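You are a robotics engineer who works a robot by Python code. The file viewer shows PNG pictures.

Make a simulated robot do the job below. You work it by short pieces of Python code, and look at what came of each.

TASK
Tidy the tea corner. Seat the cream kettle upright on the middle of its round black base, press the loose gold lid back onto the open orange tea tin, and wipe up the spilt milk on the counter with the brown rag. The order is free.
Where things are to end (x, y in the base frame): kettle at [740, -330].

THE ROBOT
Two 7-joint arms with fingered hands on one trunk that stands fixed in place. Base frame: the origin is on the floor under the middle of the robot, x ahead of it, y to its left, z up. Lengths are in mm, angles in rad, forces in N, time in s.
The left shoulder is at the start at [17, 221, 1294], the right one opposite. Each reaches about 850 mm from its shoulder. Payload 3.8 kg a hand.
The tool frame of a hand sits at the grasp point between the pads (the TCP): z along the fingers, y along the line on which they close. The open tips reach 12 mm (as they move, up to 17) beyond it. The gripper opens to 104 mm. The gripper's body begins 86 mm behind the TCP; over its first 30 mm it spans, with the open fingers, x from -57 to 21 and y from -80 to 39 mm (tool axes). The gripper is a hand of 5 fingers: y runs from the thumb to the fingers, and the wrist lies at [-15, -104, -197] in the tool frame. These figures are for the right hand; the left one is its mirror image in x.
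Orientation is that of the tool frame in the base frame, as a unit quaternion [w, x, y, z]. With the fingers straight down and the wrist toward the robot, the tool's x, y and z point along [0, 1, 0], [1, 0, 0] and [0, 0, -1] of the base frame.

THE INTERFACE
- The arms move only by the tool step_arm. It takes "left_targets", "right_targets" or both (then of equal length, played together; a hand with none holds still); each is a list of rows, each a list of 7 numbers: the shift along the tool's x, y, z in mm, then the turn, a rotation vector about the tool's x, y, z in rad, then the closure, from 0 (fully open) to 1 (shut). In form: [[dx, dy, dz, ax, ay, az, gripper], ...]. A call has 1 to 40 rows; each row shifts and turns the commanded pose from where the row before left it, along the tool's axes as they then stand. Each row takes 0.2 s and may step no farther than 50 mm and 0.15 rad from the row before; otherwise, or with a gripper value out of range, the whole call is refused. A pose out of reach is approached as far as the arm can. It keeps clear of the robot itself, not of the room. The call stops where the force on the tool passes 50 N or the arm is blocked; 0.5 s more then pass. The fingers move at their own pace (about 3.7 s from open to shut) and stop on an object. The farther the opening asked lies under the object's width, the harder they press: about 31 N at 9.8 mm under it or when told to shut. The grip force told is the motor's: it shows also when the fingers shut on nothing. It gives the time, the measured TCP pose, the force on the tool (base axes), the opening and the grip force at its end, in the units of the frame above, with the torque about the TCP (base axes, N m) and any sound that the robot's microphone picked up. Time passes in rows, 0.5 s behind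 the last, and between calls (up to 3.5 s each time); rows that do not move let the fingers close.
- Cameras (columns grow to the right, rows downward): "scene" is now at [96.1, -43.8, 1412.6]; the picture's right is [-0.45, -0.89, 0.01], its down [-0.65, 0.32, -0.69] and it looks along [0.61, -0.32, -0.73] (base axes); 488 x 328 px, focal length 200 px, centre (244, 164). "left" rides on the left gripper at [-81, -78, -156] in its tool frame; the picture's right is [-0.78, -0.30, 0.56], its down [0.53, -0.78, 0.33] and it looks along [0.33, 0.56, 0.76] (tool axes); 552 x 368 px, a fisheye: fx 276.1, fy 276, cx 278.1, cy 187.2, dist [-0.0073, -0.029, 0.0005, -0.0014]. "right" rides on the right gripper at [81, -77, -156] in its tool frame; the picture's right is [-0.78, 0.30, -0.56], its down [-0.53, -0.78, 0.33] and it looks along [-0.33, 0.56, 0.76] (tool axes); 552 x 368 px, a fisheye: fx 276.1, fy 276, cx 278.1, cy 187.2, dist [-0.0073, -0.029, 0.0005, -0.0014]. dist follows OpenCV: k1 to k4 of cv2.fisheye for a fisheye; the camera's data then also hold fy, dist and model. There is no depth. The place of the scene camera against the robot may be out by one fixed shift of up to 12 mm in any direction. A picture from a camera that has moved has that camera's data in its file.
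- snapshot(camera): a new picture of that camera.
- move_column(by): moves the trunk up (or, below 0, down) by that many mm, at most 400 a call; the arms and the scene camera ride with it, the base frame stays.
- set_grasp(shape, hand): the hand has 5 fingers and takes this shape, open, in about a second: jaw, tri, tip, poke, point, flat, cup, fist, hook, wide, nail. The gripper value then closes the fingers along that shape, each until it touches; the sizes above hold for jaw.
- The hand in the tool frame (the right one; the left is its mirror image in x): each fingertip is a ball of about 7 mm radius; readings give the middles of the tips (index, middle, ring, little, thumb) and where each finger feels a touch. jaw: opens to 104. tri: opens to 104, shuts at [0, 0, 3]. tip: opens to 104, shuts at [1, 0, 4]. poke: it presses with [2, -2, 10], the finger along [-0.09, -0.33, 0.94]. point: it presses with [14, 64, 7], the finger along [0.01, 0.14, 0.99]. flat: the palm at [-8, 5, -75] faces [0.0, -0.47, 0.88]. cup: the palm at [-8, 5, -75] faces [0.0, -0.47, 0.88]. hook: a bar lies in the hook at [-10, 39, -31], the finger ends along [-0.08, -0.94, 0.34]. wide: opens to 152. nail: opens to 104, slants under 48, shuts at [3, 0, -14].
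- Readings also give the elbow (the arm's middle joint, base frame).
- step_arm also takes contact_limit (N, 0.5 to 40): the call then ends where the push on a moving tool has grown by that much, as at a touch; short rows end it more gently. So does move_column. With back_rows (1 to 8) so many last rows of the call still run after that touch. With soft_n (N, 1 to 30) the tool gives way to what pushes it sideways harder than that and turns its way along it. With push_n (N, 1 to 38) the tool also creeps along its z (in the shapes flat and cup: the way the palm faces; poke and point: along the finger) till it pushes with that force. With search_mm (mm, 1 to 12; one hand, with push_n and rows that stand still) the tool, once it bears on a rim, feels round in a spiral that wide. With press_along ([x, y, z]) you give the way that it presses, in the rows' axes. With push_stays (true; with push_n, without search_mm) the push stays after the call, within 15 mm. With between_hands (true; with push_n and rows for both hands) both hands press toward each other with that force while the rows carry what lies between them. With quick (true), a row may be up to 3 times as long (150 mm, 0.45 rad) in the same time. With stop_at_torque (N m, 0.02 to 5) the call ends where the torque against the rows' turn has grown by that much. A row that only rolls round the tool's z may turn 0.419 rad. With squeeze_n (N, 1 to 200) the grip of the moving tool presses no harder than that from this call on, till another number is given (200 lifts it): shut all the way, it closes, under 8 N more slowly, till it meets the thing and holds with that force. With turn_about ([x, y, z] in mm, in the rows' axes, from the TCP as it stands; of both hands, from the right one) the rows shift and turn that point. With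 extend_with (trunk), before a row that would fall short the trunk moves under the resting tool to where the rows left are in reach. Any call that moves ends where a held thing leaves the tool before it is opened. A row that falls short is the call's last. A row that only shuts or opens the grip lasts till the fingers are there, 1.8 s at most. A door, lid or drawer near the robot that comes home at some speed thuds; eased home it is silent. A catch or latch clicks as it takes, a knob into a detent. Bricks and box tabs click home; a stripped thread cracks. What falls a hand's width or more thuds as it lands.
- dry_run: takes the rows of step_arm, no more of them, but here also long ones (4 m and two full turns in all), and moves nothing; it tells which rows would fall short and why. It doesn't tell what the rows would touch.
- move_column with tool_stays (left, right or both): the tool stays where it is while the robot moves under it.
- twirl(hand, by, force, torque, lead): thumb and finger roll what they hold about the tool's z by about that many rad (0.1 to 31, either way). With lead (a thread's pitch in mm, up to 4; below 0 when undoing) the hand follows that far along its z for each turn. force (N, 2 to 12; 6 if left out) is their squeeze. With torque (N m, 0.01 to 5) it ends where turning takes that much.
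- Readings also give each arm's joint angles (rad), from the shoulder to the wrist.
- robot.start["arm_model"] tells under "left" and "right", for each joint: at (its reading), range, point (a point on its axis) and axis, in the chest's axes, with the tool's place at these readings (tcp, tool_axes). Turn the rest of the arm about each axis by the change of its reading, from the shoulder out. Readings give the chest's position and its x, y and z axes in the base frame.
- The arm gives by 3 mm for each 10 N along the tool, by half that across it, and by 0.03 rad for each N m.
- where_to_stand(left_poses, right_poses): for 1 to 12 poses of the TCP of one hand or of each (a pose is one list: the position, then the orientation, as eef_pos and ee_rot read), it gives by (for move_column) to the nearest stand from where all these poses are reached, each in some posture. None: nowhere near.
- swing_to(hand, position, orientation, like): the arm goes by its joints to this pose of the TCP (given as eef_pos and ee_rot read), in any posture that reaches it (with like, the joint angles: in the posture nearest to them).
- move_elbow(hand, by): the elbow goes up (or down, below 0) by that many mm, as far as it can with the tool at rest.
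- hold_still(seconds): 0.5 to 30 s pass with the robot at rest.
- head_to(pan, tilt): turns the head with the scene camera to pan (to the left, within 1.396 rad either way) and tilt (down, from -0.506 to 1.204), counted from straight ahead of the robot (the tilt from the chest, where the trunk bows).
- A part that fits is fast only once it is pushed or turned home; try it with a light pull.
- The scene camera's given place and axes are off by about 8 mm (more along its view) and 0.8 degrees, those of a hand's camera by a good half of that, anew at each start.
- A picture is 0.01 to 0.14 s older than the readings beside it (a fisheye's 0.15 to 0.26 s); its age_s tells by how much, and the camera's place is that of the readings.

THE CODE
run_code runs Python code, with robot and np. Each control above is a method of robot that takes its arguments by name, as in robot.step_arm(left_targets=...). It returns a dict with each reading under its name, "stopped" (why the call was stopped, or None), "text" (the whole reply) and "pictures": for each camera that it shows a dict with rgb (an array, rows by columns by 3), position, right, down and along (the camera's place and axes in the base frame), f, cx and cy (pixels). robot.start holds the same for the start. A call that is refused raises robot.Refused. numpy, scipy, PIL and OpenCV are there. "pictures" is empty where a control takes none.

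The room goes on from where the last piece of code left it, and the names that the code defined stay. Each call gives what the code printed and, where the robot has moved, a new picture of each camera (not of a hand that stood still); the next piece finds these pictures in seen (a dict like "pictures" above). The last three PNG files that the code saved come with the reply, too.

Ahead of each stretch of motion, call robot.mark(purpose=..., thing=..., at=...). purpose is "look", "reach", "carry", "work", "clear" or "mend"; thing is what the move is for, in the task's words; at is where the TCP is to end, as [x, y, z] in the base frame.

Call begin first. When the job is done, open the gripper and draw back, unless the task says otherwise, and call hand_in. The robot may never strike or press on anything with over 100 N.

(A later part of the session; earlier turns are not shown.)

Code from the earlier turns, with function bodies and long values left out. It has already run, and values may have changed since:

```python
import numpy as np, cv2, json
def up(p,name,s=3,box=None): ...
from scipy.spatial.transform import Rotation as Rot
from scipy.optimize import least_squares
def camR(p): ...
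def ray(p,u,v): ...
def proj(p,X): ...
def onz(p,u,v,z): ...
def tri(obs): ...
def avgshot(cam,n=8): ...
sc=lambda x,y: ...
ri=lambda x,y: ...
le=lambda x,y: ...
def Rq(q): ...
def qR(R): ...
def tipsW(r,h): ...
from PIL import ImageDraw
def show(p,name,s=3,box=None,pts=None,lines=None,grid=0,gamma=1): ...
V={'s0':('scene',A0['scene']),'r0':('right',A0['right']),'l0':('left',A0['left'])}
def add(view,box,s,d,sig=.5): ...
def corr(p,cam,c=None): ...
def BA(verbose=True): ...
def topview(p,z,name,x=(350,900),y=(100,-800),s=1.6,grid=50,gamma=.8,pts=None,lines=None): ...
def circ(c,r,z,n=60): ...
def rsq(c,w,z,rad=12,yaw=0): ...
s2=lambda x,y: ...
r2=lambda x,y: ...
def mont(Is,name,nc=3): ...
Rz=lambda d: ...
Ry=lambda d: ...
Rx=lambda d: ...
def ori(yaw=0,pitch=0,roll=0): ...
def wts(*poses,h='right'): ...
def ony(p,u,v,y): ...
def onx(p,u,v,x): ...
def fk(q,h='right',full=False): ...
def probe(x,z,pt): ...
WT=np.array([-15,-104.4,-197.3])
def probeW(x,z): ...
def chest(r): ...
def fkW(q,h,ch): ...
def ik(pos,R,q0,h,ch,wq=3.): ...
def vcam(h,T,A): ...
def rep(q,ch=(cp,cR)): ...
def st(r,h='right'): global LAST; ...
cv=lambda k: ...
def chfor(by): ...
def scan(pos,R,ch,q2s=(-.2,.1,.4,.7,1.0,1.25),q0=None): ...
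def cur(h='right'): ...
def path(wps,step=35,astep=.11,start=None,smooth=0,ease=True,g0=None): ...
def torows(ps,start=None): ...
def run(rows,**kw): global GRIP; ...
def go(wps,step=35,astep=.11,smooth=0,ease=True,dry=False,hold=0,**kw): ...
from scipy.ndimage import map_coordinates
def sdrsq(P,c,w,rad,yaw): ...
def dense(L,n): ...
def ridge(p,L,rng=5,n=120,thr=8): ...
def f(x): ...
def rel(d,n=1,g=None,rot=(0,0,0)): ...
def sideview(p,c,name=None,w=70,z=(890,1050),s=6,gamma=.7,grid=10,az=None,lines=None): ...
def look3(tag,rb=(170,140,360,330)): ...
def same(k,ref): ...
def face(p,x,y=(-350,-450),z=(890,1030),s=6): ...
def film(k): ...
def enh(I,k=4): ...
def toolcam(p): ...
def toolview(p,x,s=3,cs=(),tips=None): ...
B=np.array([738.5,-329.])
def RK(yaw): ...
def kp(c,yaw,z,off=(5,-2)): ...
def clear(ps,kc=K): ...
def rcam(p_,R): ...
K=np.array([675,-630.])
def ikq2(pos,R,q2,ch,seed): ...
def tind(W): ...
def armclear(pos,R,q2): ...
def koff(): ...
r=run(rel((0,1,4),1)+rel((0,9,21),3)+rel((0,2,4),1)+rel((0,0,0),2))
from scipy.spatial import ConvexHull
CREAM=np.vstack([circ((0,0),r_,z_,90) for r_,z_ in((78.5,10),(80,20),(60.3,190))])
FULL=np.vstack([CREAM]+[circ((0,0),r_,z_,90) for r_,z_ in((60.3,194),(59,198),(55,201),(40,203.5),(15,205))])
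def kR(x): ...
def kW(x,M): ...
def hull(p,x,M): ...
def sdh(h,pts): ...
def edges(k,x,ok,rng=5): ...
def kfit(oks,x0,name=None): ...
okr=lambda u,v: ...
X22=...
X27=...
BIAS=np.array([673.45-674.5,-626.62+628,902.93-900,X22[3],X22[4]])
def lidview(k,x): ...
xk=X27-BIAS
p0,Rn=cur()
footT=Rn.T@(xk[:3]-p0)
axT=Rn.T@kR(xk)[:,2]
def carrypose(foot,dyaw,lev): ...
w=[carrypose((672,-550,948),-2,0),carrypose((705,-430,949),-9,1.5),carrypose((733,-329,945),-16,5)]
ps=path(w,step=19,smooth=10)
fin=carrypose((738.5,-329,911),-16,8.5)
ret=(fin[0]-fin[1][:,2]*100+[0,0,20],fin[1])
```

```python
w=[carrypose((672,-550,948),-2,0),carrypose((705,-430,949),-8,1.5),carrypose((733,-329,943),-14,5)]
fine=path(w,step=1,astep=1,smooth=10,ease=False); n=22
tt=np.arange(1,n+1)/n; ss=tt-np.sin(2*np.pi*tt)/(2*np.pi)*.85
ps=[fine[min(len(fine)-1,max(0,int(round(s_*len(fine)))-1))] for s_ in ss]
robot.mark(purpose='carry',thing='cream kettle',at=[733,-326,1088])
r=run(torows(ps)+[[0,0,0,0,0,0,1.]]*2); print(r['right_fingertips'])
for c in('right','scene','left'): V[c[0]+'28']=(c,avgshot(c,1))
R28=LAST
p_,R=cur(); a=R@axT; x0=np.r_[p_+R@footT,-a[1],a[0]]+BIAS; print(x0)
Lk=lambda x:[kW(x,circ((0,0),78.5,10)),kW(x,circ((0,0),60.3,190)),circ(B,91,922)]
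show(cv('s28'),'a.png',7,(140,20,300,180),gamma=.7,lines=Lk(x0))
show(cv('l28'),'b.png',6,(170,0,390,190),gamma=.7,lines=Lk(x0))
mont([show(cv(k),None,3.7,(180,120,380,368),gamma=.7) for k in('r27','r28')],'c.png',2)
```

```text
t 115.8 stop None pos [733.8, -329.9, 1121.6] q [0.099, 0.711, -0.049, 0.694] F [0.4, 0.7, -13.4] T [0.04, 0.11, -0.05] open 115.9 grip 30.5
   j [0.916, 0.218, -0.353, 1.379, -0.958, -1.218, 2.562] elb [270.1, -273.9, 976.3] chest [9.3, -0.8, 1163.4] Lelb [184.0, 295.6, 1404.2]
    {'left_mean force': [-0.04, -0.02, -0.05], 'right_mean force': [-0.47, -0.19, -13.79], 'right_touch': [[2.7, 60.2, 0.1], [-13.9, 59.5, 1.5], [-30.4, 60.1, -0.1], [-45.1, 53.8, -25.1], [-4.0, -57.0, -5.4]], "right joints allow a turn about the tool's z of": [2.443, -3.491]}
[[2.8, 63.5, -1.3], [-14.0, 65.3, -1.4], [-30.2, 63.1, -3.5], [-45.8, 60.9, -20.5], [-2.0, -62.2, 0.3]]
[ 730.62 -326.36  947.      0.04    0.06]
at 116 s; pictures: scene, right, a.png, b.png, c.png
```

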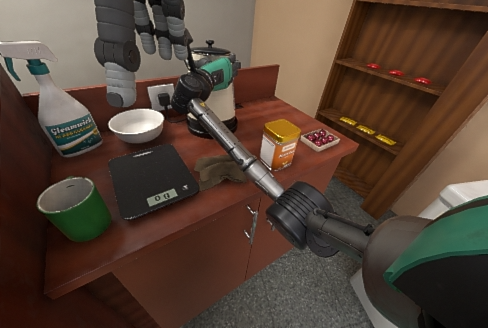

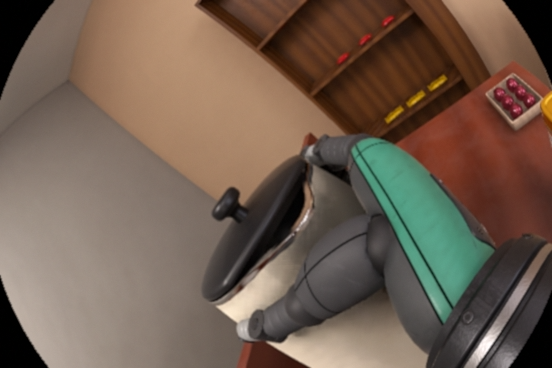

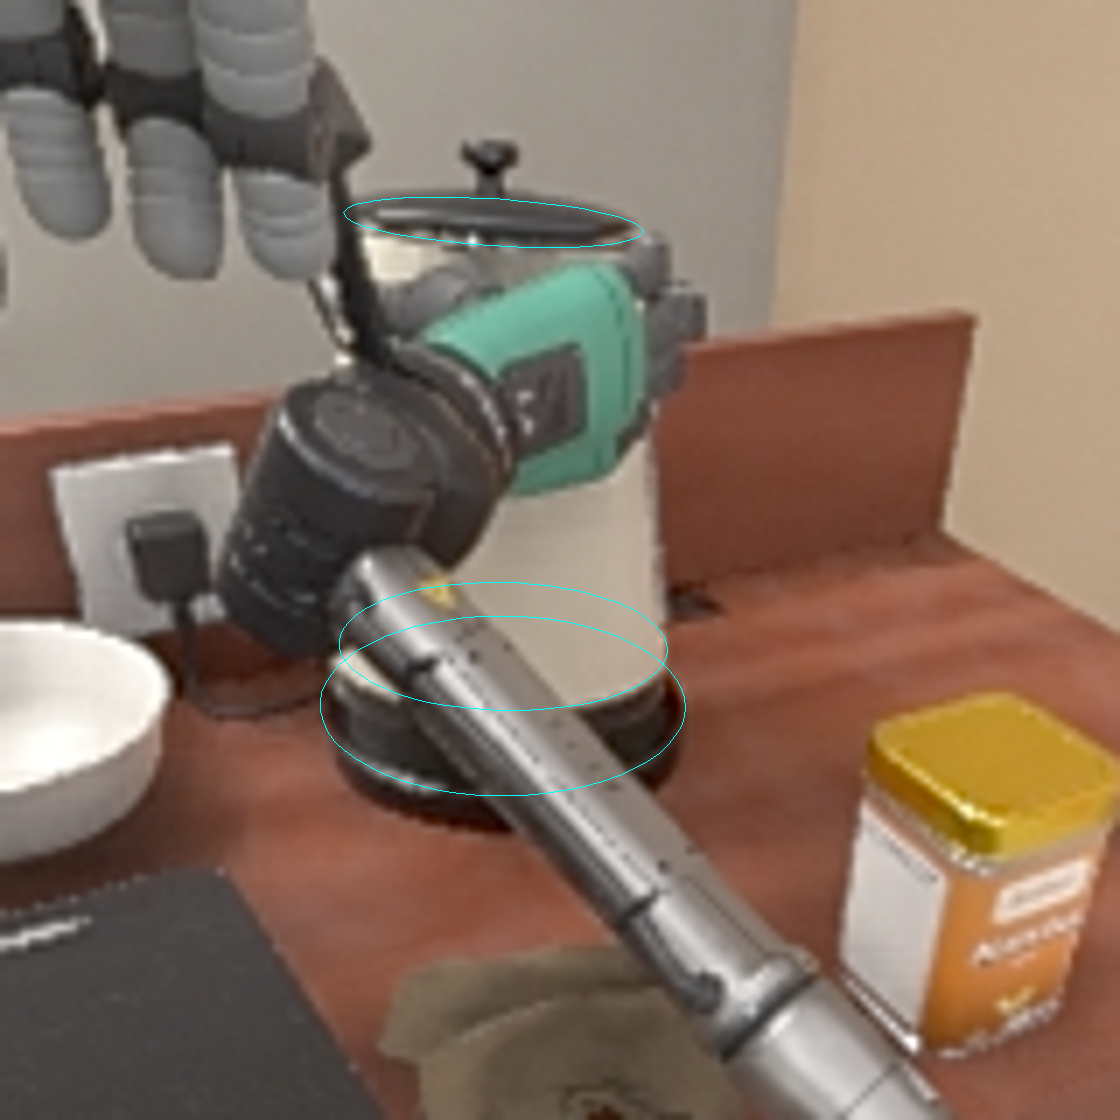

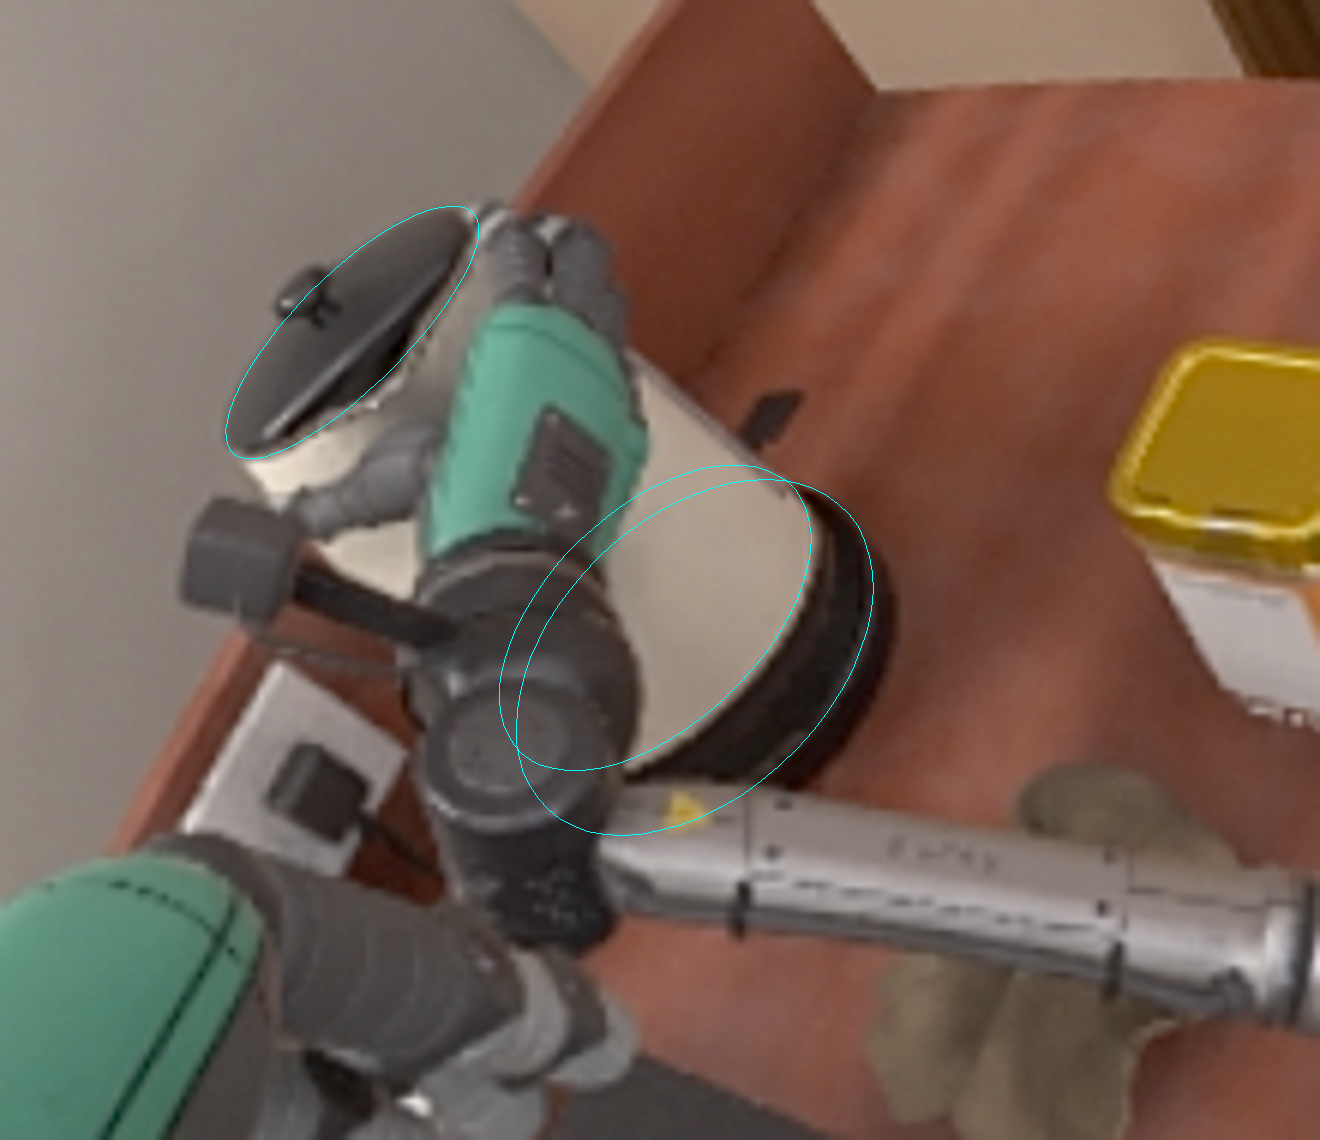

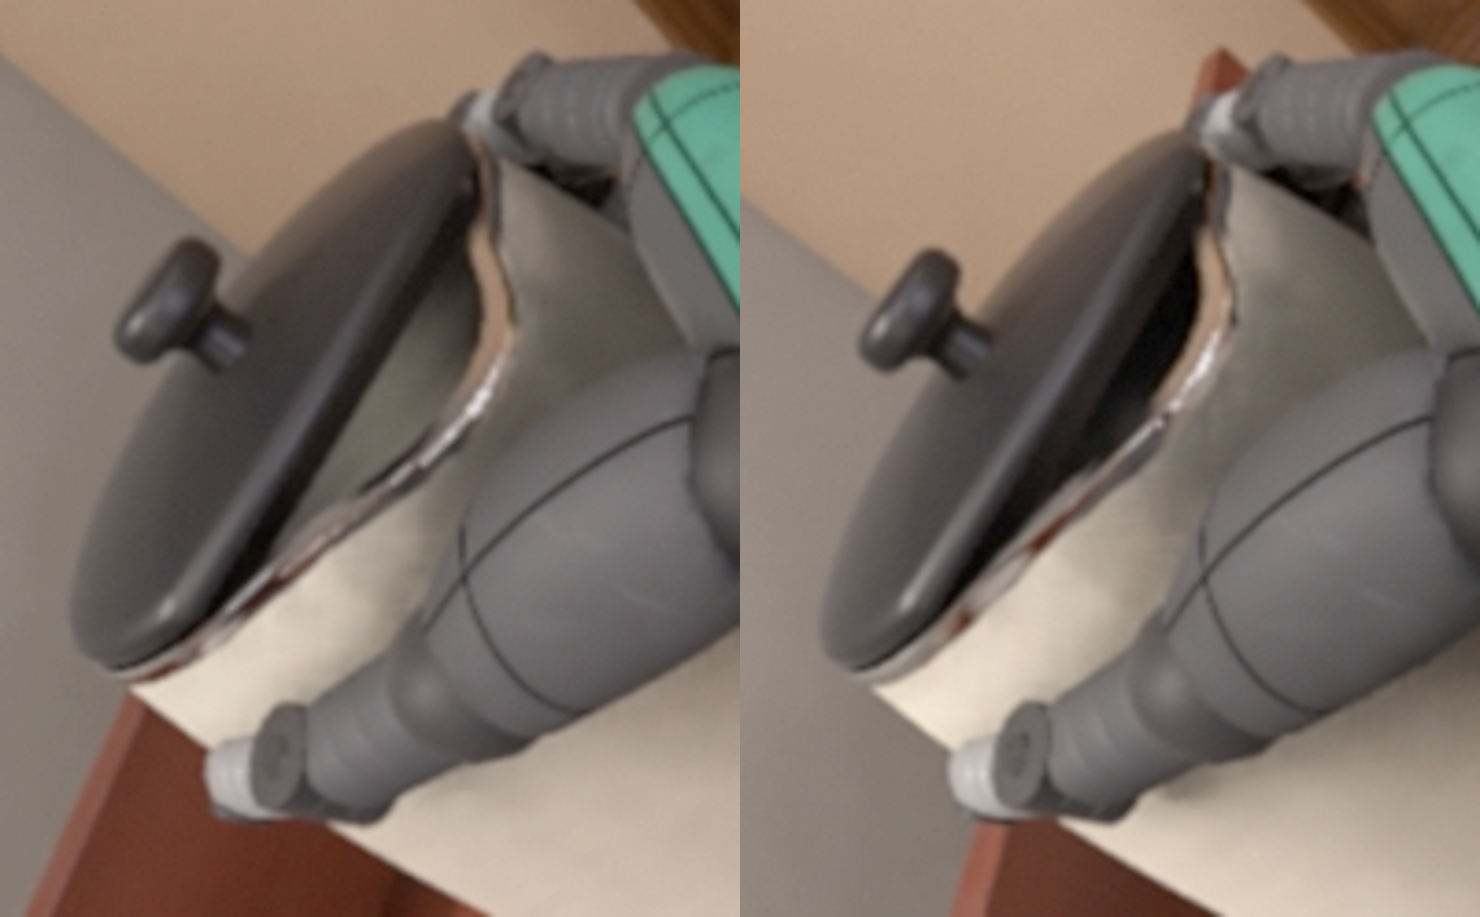

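```python
def oks28(u,v):
    x=(u-140)*7;y=(v-20)*7
    return (x>640 and y>440 and not 575<y<625) or (x>590 and y>640) or (x<385 and y>655)
def okl28(u,v):
    x=(u-170)*6;y=v*6
    return x>650 and y>370 and not(725<x<775 and y<470)
X28=kfit({'r28':okr,'s28':oks28,'l28':okl28},x0+[-7,2,0,.01,.04],'a.png'); print('corrected',X28-BIAS, np.degrees((X28-BIAS)[3:]))
print('switch',tri([(cv('s28'),140+697/7,20+602/7),(cv('l28'),170+775/6,418/6)]), onz(cv('l28'),170+795/6,400/6,965))
mont([topview(cv(k),z,None,x=(630,850),y=(-220,-440),s=2.2,grid=20,gamma=.5,lines=[circ(B,r_,0)]) for z,r_ in ((911,81),(922,91)) for k in('r20','r5','l2')],'b.png',3)
```

```text
foot [ 724.98 -320.71  943.27] axis [13.2 -8.3 98.8] tilt 9.0 top [ 749.99 -336.55 1130.95] res 0.17
corrected [ 726.03 -322.09  940.34    0.07    0.12] [4.25 7.08]
switch (array([ 706.92, -421.29,  967.27]), [1.3, 1.3]) [ 705.29 -432.18  965.  ]
at 116 s; pictures: a.png, b.png
```

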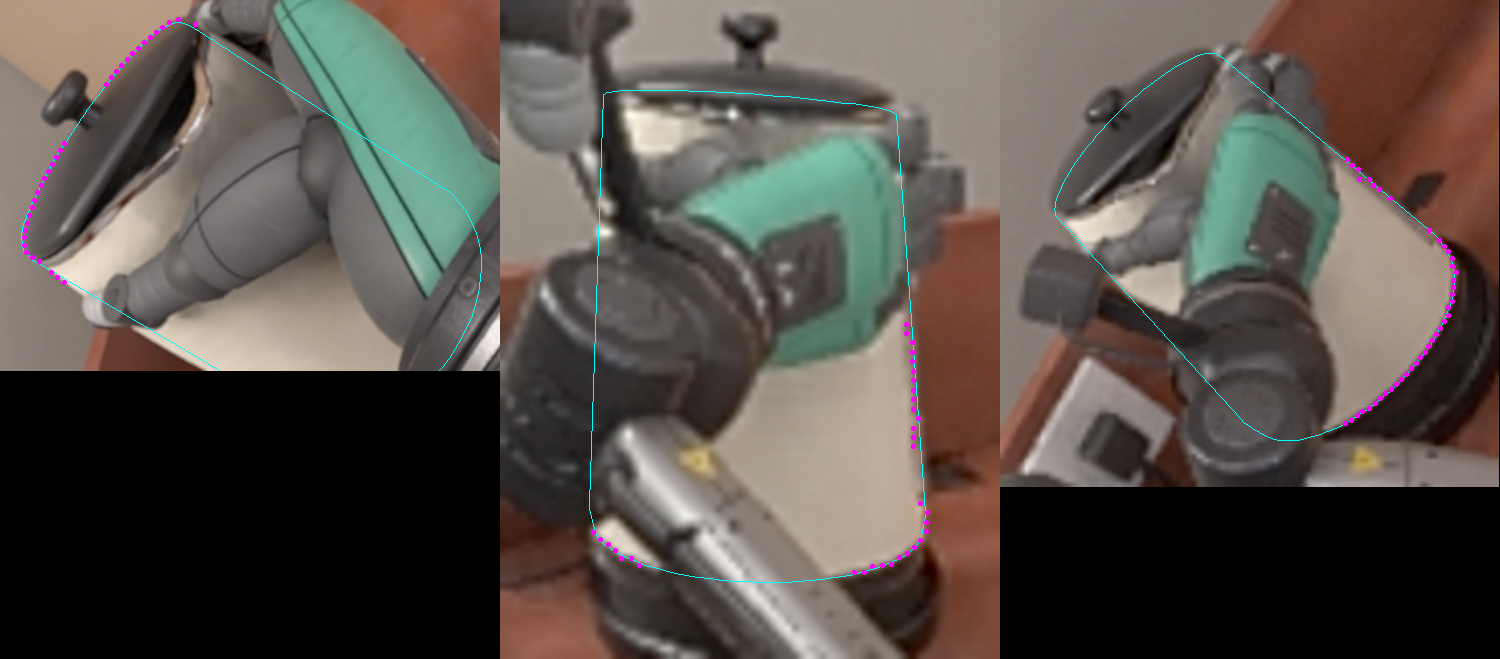

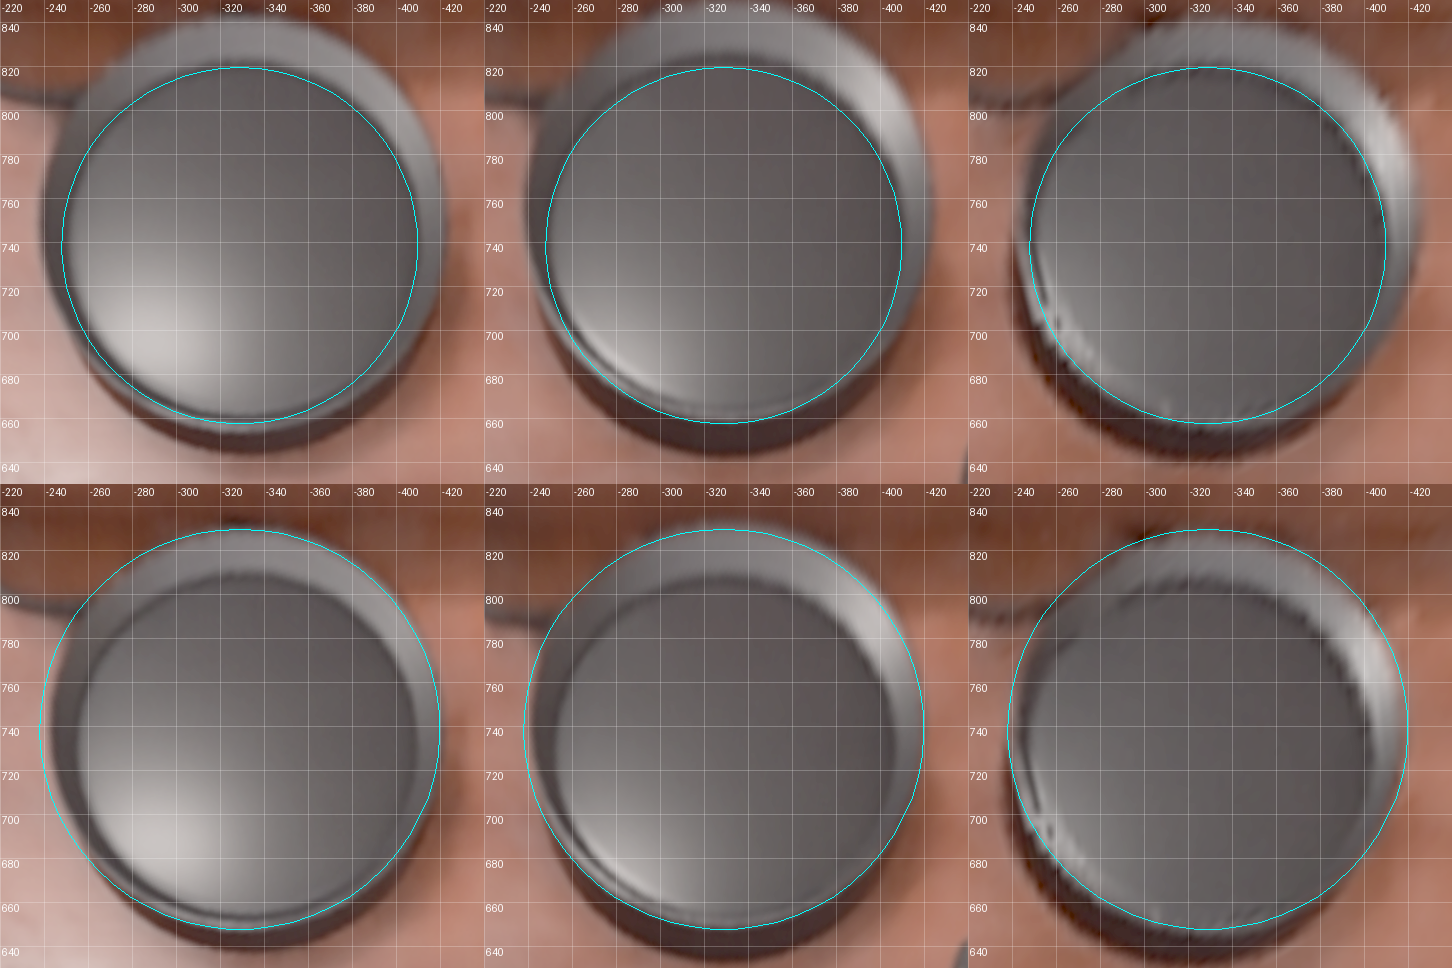

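```python
r=run(rel((11,-6.3,-4),3)+rel((0,0,-20),8),contact_limit=4); print(r['right_fingertips'])
for c in('right','scene','left'): V[c[0]+'29']=(c,avgshot(c,1))
R29=LAST
x0=X28+np.r_[np.array(R29['right_eef_pos'])-R28['right_eef_pos'],0,0]; print(x0-BIAS)
B=np.array([739,-329.5])
show(cv('s29'),'a.png',9,(160,40,270,150),gamma=.55,lines=Lk(x0))
show(cv('l29'),'b.png',7,(190,20,340,170),gamma=.55,lines=Lk(x0))
```

```text
t 117.0 stop stopped in row 3 (right hand): the force on the tool changed by as much as was asked; the commanded pose now lies on the row's line, as far along as the tool got pos [740.5, -333.9, 1119.8] q [0.1, 0.712, -0.049, 0.693] F [-0.7, 0.4, -13.8] T [0.04, 0.17, -0.04] open 115.8 grip 30.8
   j [0.932, 0.215, -0.351, 1.342, -0.962, -1.203, 2.576] elb [274.1, -273.5, 976.6] chest [9.2, -0.7, 1163.4] Lelb [184.0, 295.6, 1404.2]
    {'right_touch': [[2.6, 59.6, 0.4], [-14.9, 60.3, 0.9], [-29.7, 60.3, -1.1], [-46.0, 54.4, -25.5], [-3.1, -56.5, -4.8]], "right joints allow a turn about the tool's z of": [2.443, -3.491], 'stopped in row 3 (right hand)': "the force on the tool changed by as much as was asked; the commanded pose now lies on the row's line, as far along as the tool got"}
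[[2.8, 63.5, -1.3], [-14.0, 65.3, -1.4], [-30.1, 62.9, -1.8], [-44.3, 61.5, -20.4], [-2.0, -62.2, 0.3]]
[ 732.73 -326.09  938.54    0.07    0.12]
at 117 s; pictures: scene, right, a.png, b.png
```

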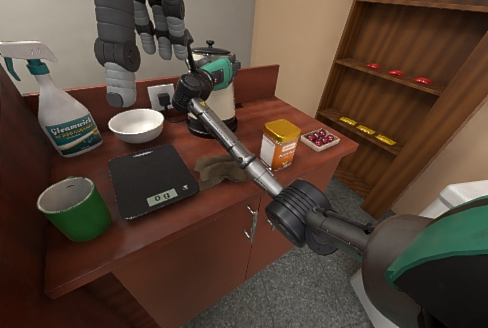

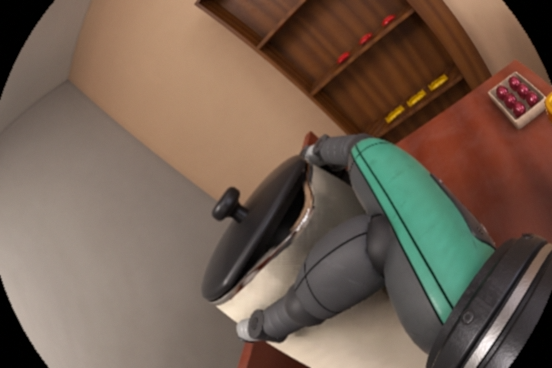

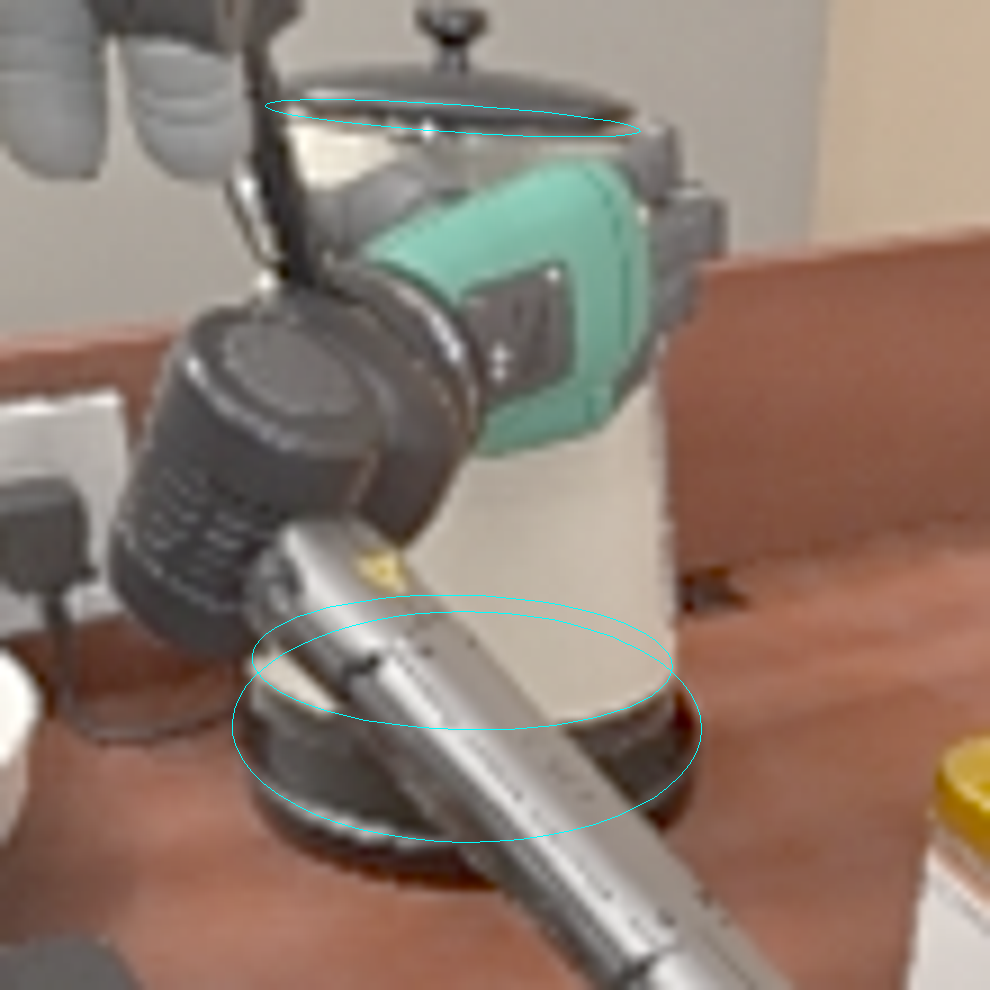

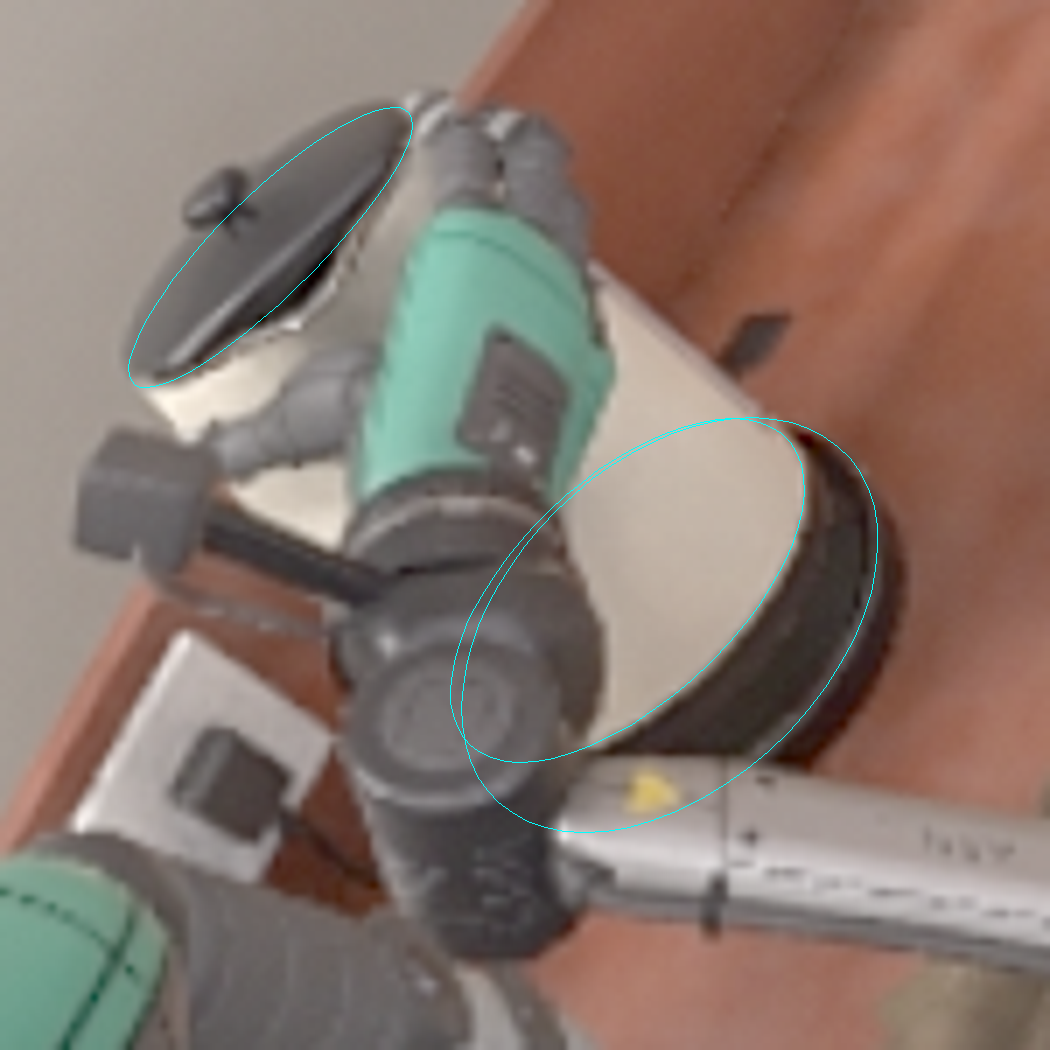

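```python
xk=x0-BIAS; p0,Rn=cur(); footT=Rn.T@(xk[:3]-p0); axT=Rn.T@kR(xk)[:,2]
w=[carrypose((732.5,-327,937),-6,0),carrypose((738,-329.3,934),-11,0)]
ps=path(w,step=4,astep=.035,ease=False)
dn=carrypose((738,-329.3,913),-11,0); fin=(dn[0]+[-19,16,0],dn[1]); ret=(fin[0]-fin[1][:,2]*90+[0,0,10],Rz(12)@fin[1])
t=robot.dry_run(right_targets=torows(ps+[(*dn,1),(*fin,1),(*ret,0)]))['text']; print(t)
assert t.startswith('every')
rows=torows(ps+path([dn],step=2.6,ease=False,start=ps[-1][:2]))
r=run(rows,contact_limit=4); print(len(ps),len(rows),r['right_fingertips'])
for c in('right','scene','left'): V[c[0]+'30']=(c,avgshot(c,1))
R30=LAST
p_,R=cur(); a=R@axT; x0=np.r_[p_+R@footT,-a[1],a[0]]+BIAS; print(x0-BIAS)
show(cv('s30'),'a.png',9,(160,40,270,150),gamma=.55,lines=Lk(x0))
show(cv('l30'),'b.png',7,(190,20,340,170),gamma=.55,lines=Lk(x0))
```

```text
every row is in reach
right fingertips at the last pose, as now bent (base frame): [[628.0, -348.0, 1113.0], [628.0, -350.0, 1096.0], [626.0, -350.0, 1080.0], [608.0, -345.0, 1065.0], [654.0, -226.0, 1099.0]]
t 120.2 stop stopped in row 14 (right hand): the force on the tool changed by as much as was asked; the commanded pose now lies on the row's line, as far along as the tool got pos [742.6, -337.8, 1104.4] q [0.168, 0.702, -0.115, 0.683] F [-1.1, 0.9, -10.7] T [0.0, 0.13, 0.0] open 115.3 grip 31.0
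   j [1.033, 0.124, -0.386, 1.098, -1.131, -1.347, 2.726] elb [292.5, -243.8, 999.6] chest [8.8, -0.5, 1163.4] Lelb [184.0, 295.6, 1404.2]
    {'right_touch': [[4.4, 59.8, 0.2], [-12.9, 60.3, 0.4], [-29.8, 60.6, -1.3], [-46.4, 53.6, -24.2], [-2.5, -57.4, -3.8]], "right joints allow a turn about the tool's z of": [1.571, -3.491], 'stopped in row 14 (right hand)': "the force on the tool changed by as much as was asked; the commanded pose now lies on the row's line, as far along as the tool got"}
6 15 [[4.2, 64.2, -1.0], [-13.6, 64.6, 0.6], [-30.1, 62.9, -1.8], [-44.9, 60.2, -21.3], [-0.8, -62.5, 0.2]]
[ 737.46 -329.91  923.05    0.09    0.1 ]
at 120 s; pictures: scene, right, a.png, b.png
```

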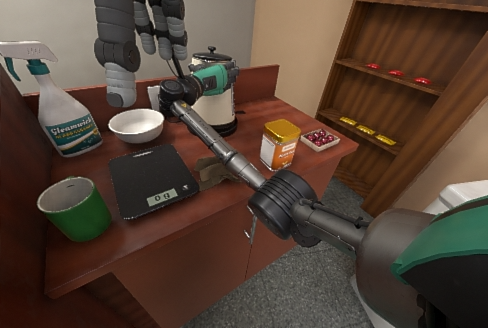

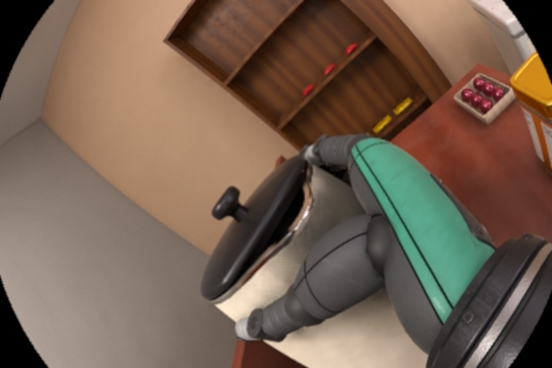

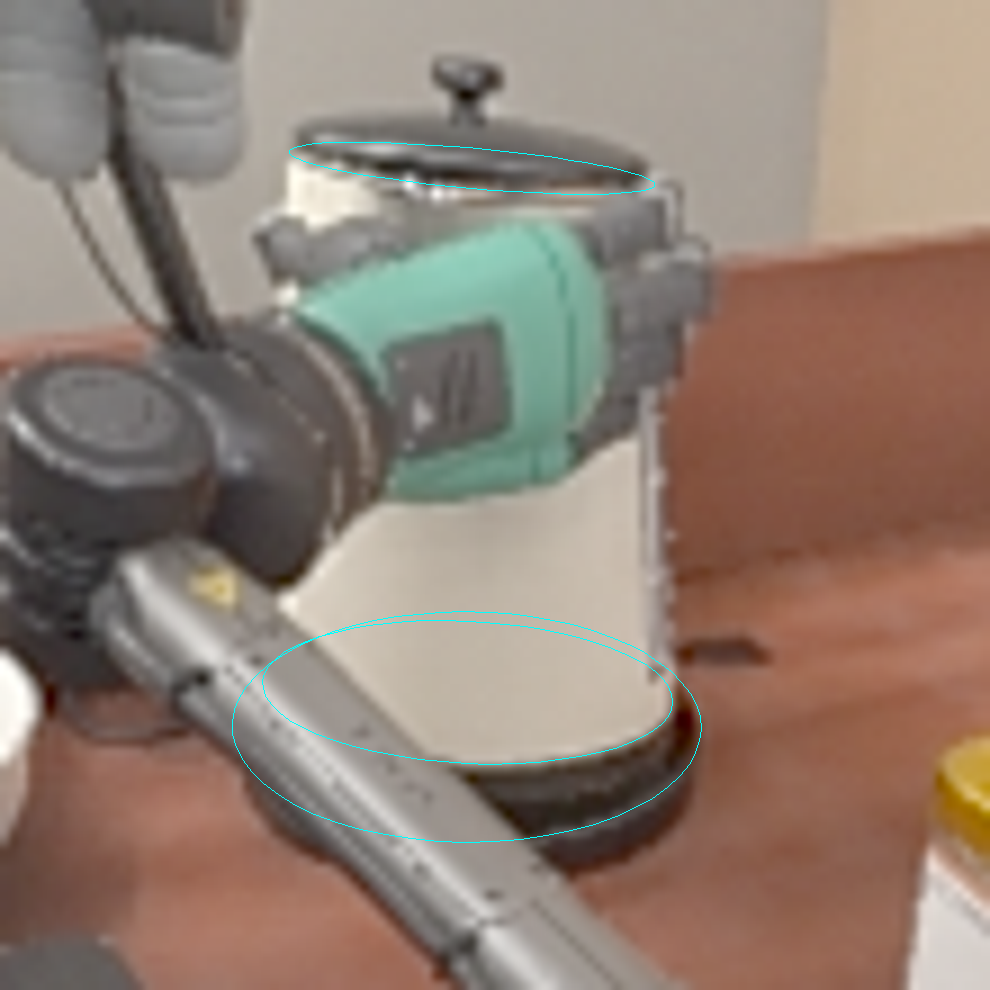

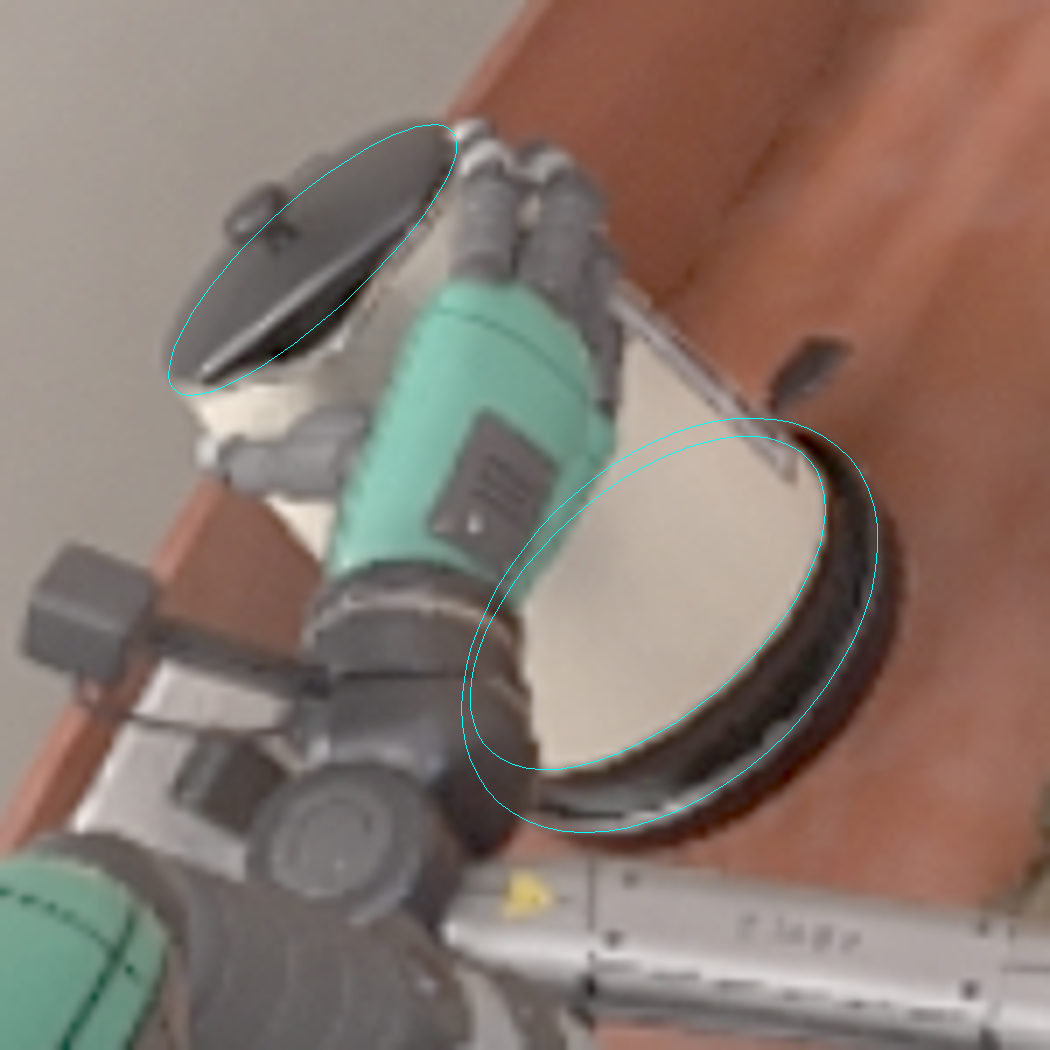

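```python
robot.mark(purpose='carry',thing='cream kettle',at=[725,-322,1095])
r=run(rel((-18,16,-12),8)+rel((0,0,0),2),contact_limit=16); print(r['right_fingertips'])
for c in('right','scene','left'): V[c[0]+'31']=(c,avgshot(c,1))
R31=LAST
x0=np.r_[B,913,0,0]+BIAS
show(cv('s31'),'a.png',9,(160,40,270,150),gamma=.55,lines=Lk(x0))
show(cv('l31'),'b.png',7,(190,20,340,170),gamma=.55,lines=Lk(x0))
mont([show(cv(k),None,3.7,(180,120,380,368),gamma=.7) for k in('r30','r31')],'c.png',2)
```

```text
t 122.4 stop None pos [723.9, -322.2, 1095.1] q [0.173, 0.699, -0.112, 0.684] F [3.9, -4.9, -1.1] T [-0.76, 0.19, 0.07] open 115.3 grip 31.5
   j [0.963, 0.122, -0.401, 1.19, -1.155, -1.386, 2.709] elb [280.9, -244.6, 982.7] chest [8.9, -1.6, 1161.8] Lelb [184.0, 295.6, 1404.2]
    {'left_mean force': [0.28, 0.15, 0.16], 'right_mean force': [3.48, -3.9, -1.36], 'right_touch': [[6.1, 60.1, 0.1], [-11.1, 60.9, 0.9], [-27.4, 59.8, -1.8], [-44.2, 55.2, -20.4], [-2.2, -55.3, -2.7]], "right joints allow a turn about the tool's z of": [1.396, -6.283]}
[[6.5, 64.7, -2.5], [-12.2, 64.8, 0.9], [-28.1, 64.3, -1.9], [-43.9, 59.1, -20.3], [-0.8, -62.5, 0.2]]
at 122 s; pictures: scene, right, a.png, b.png, c.png
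```

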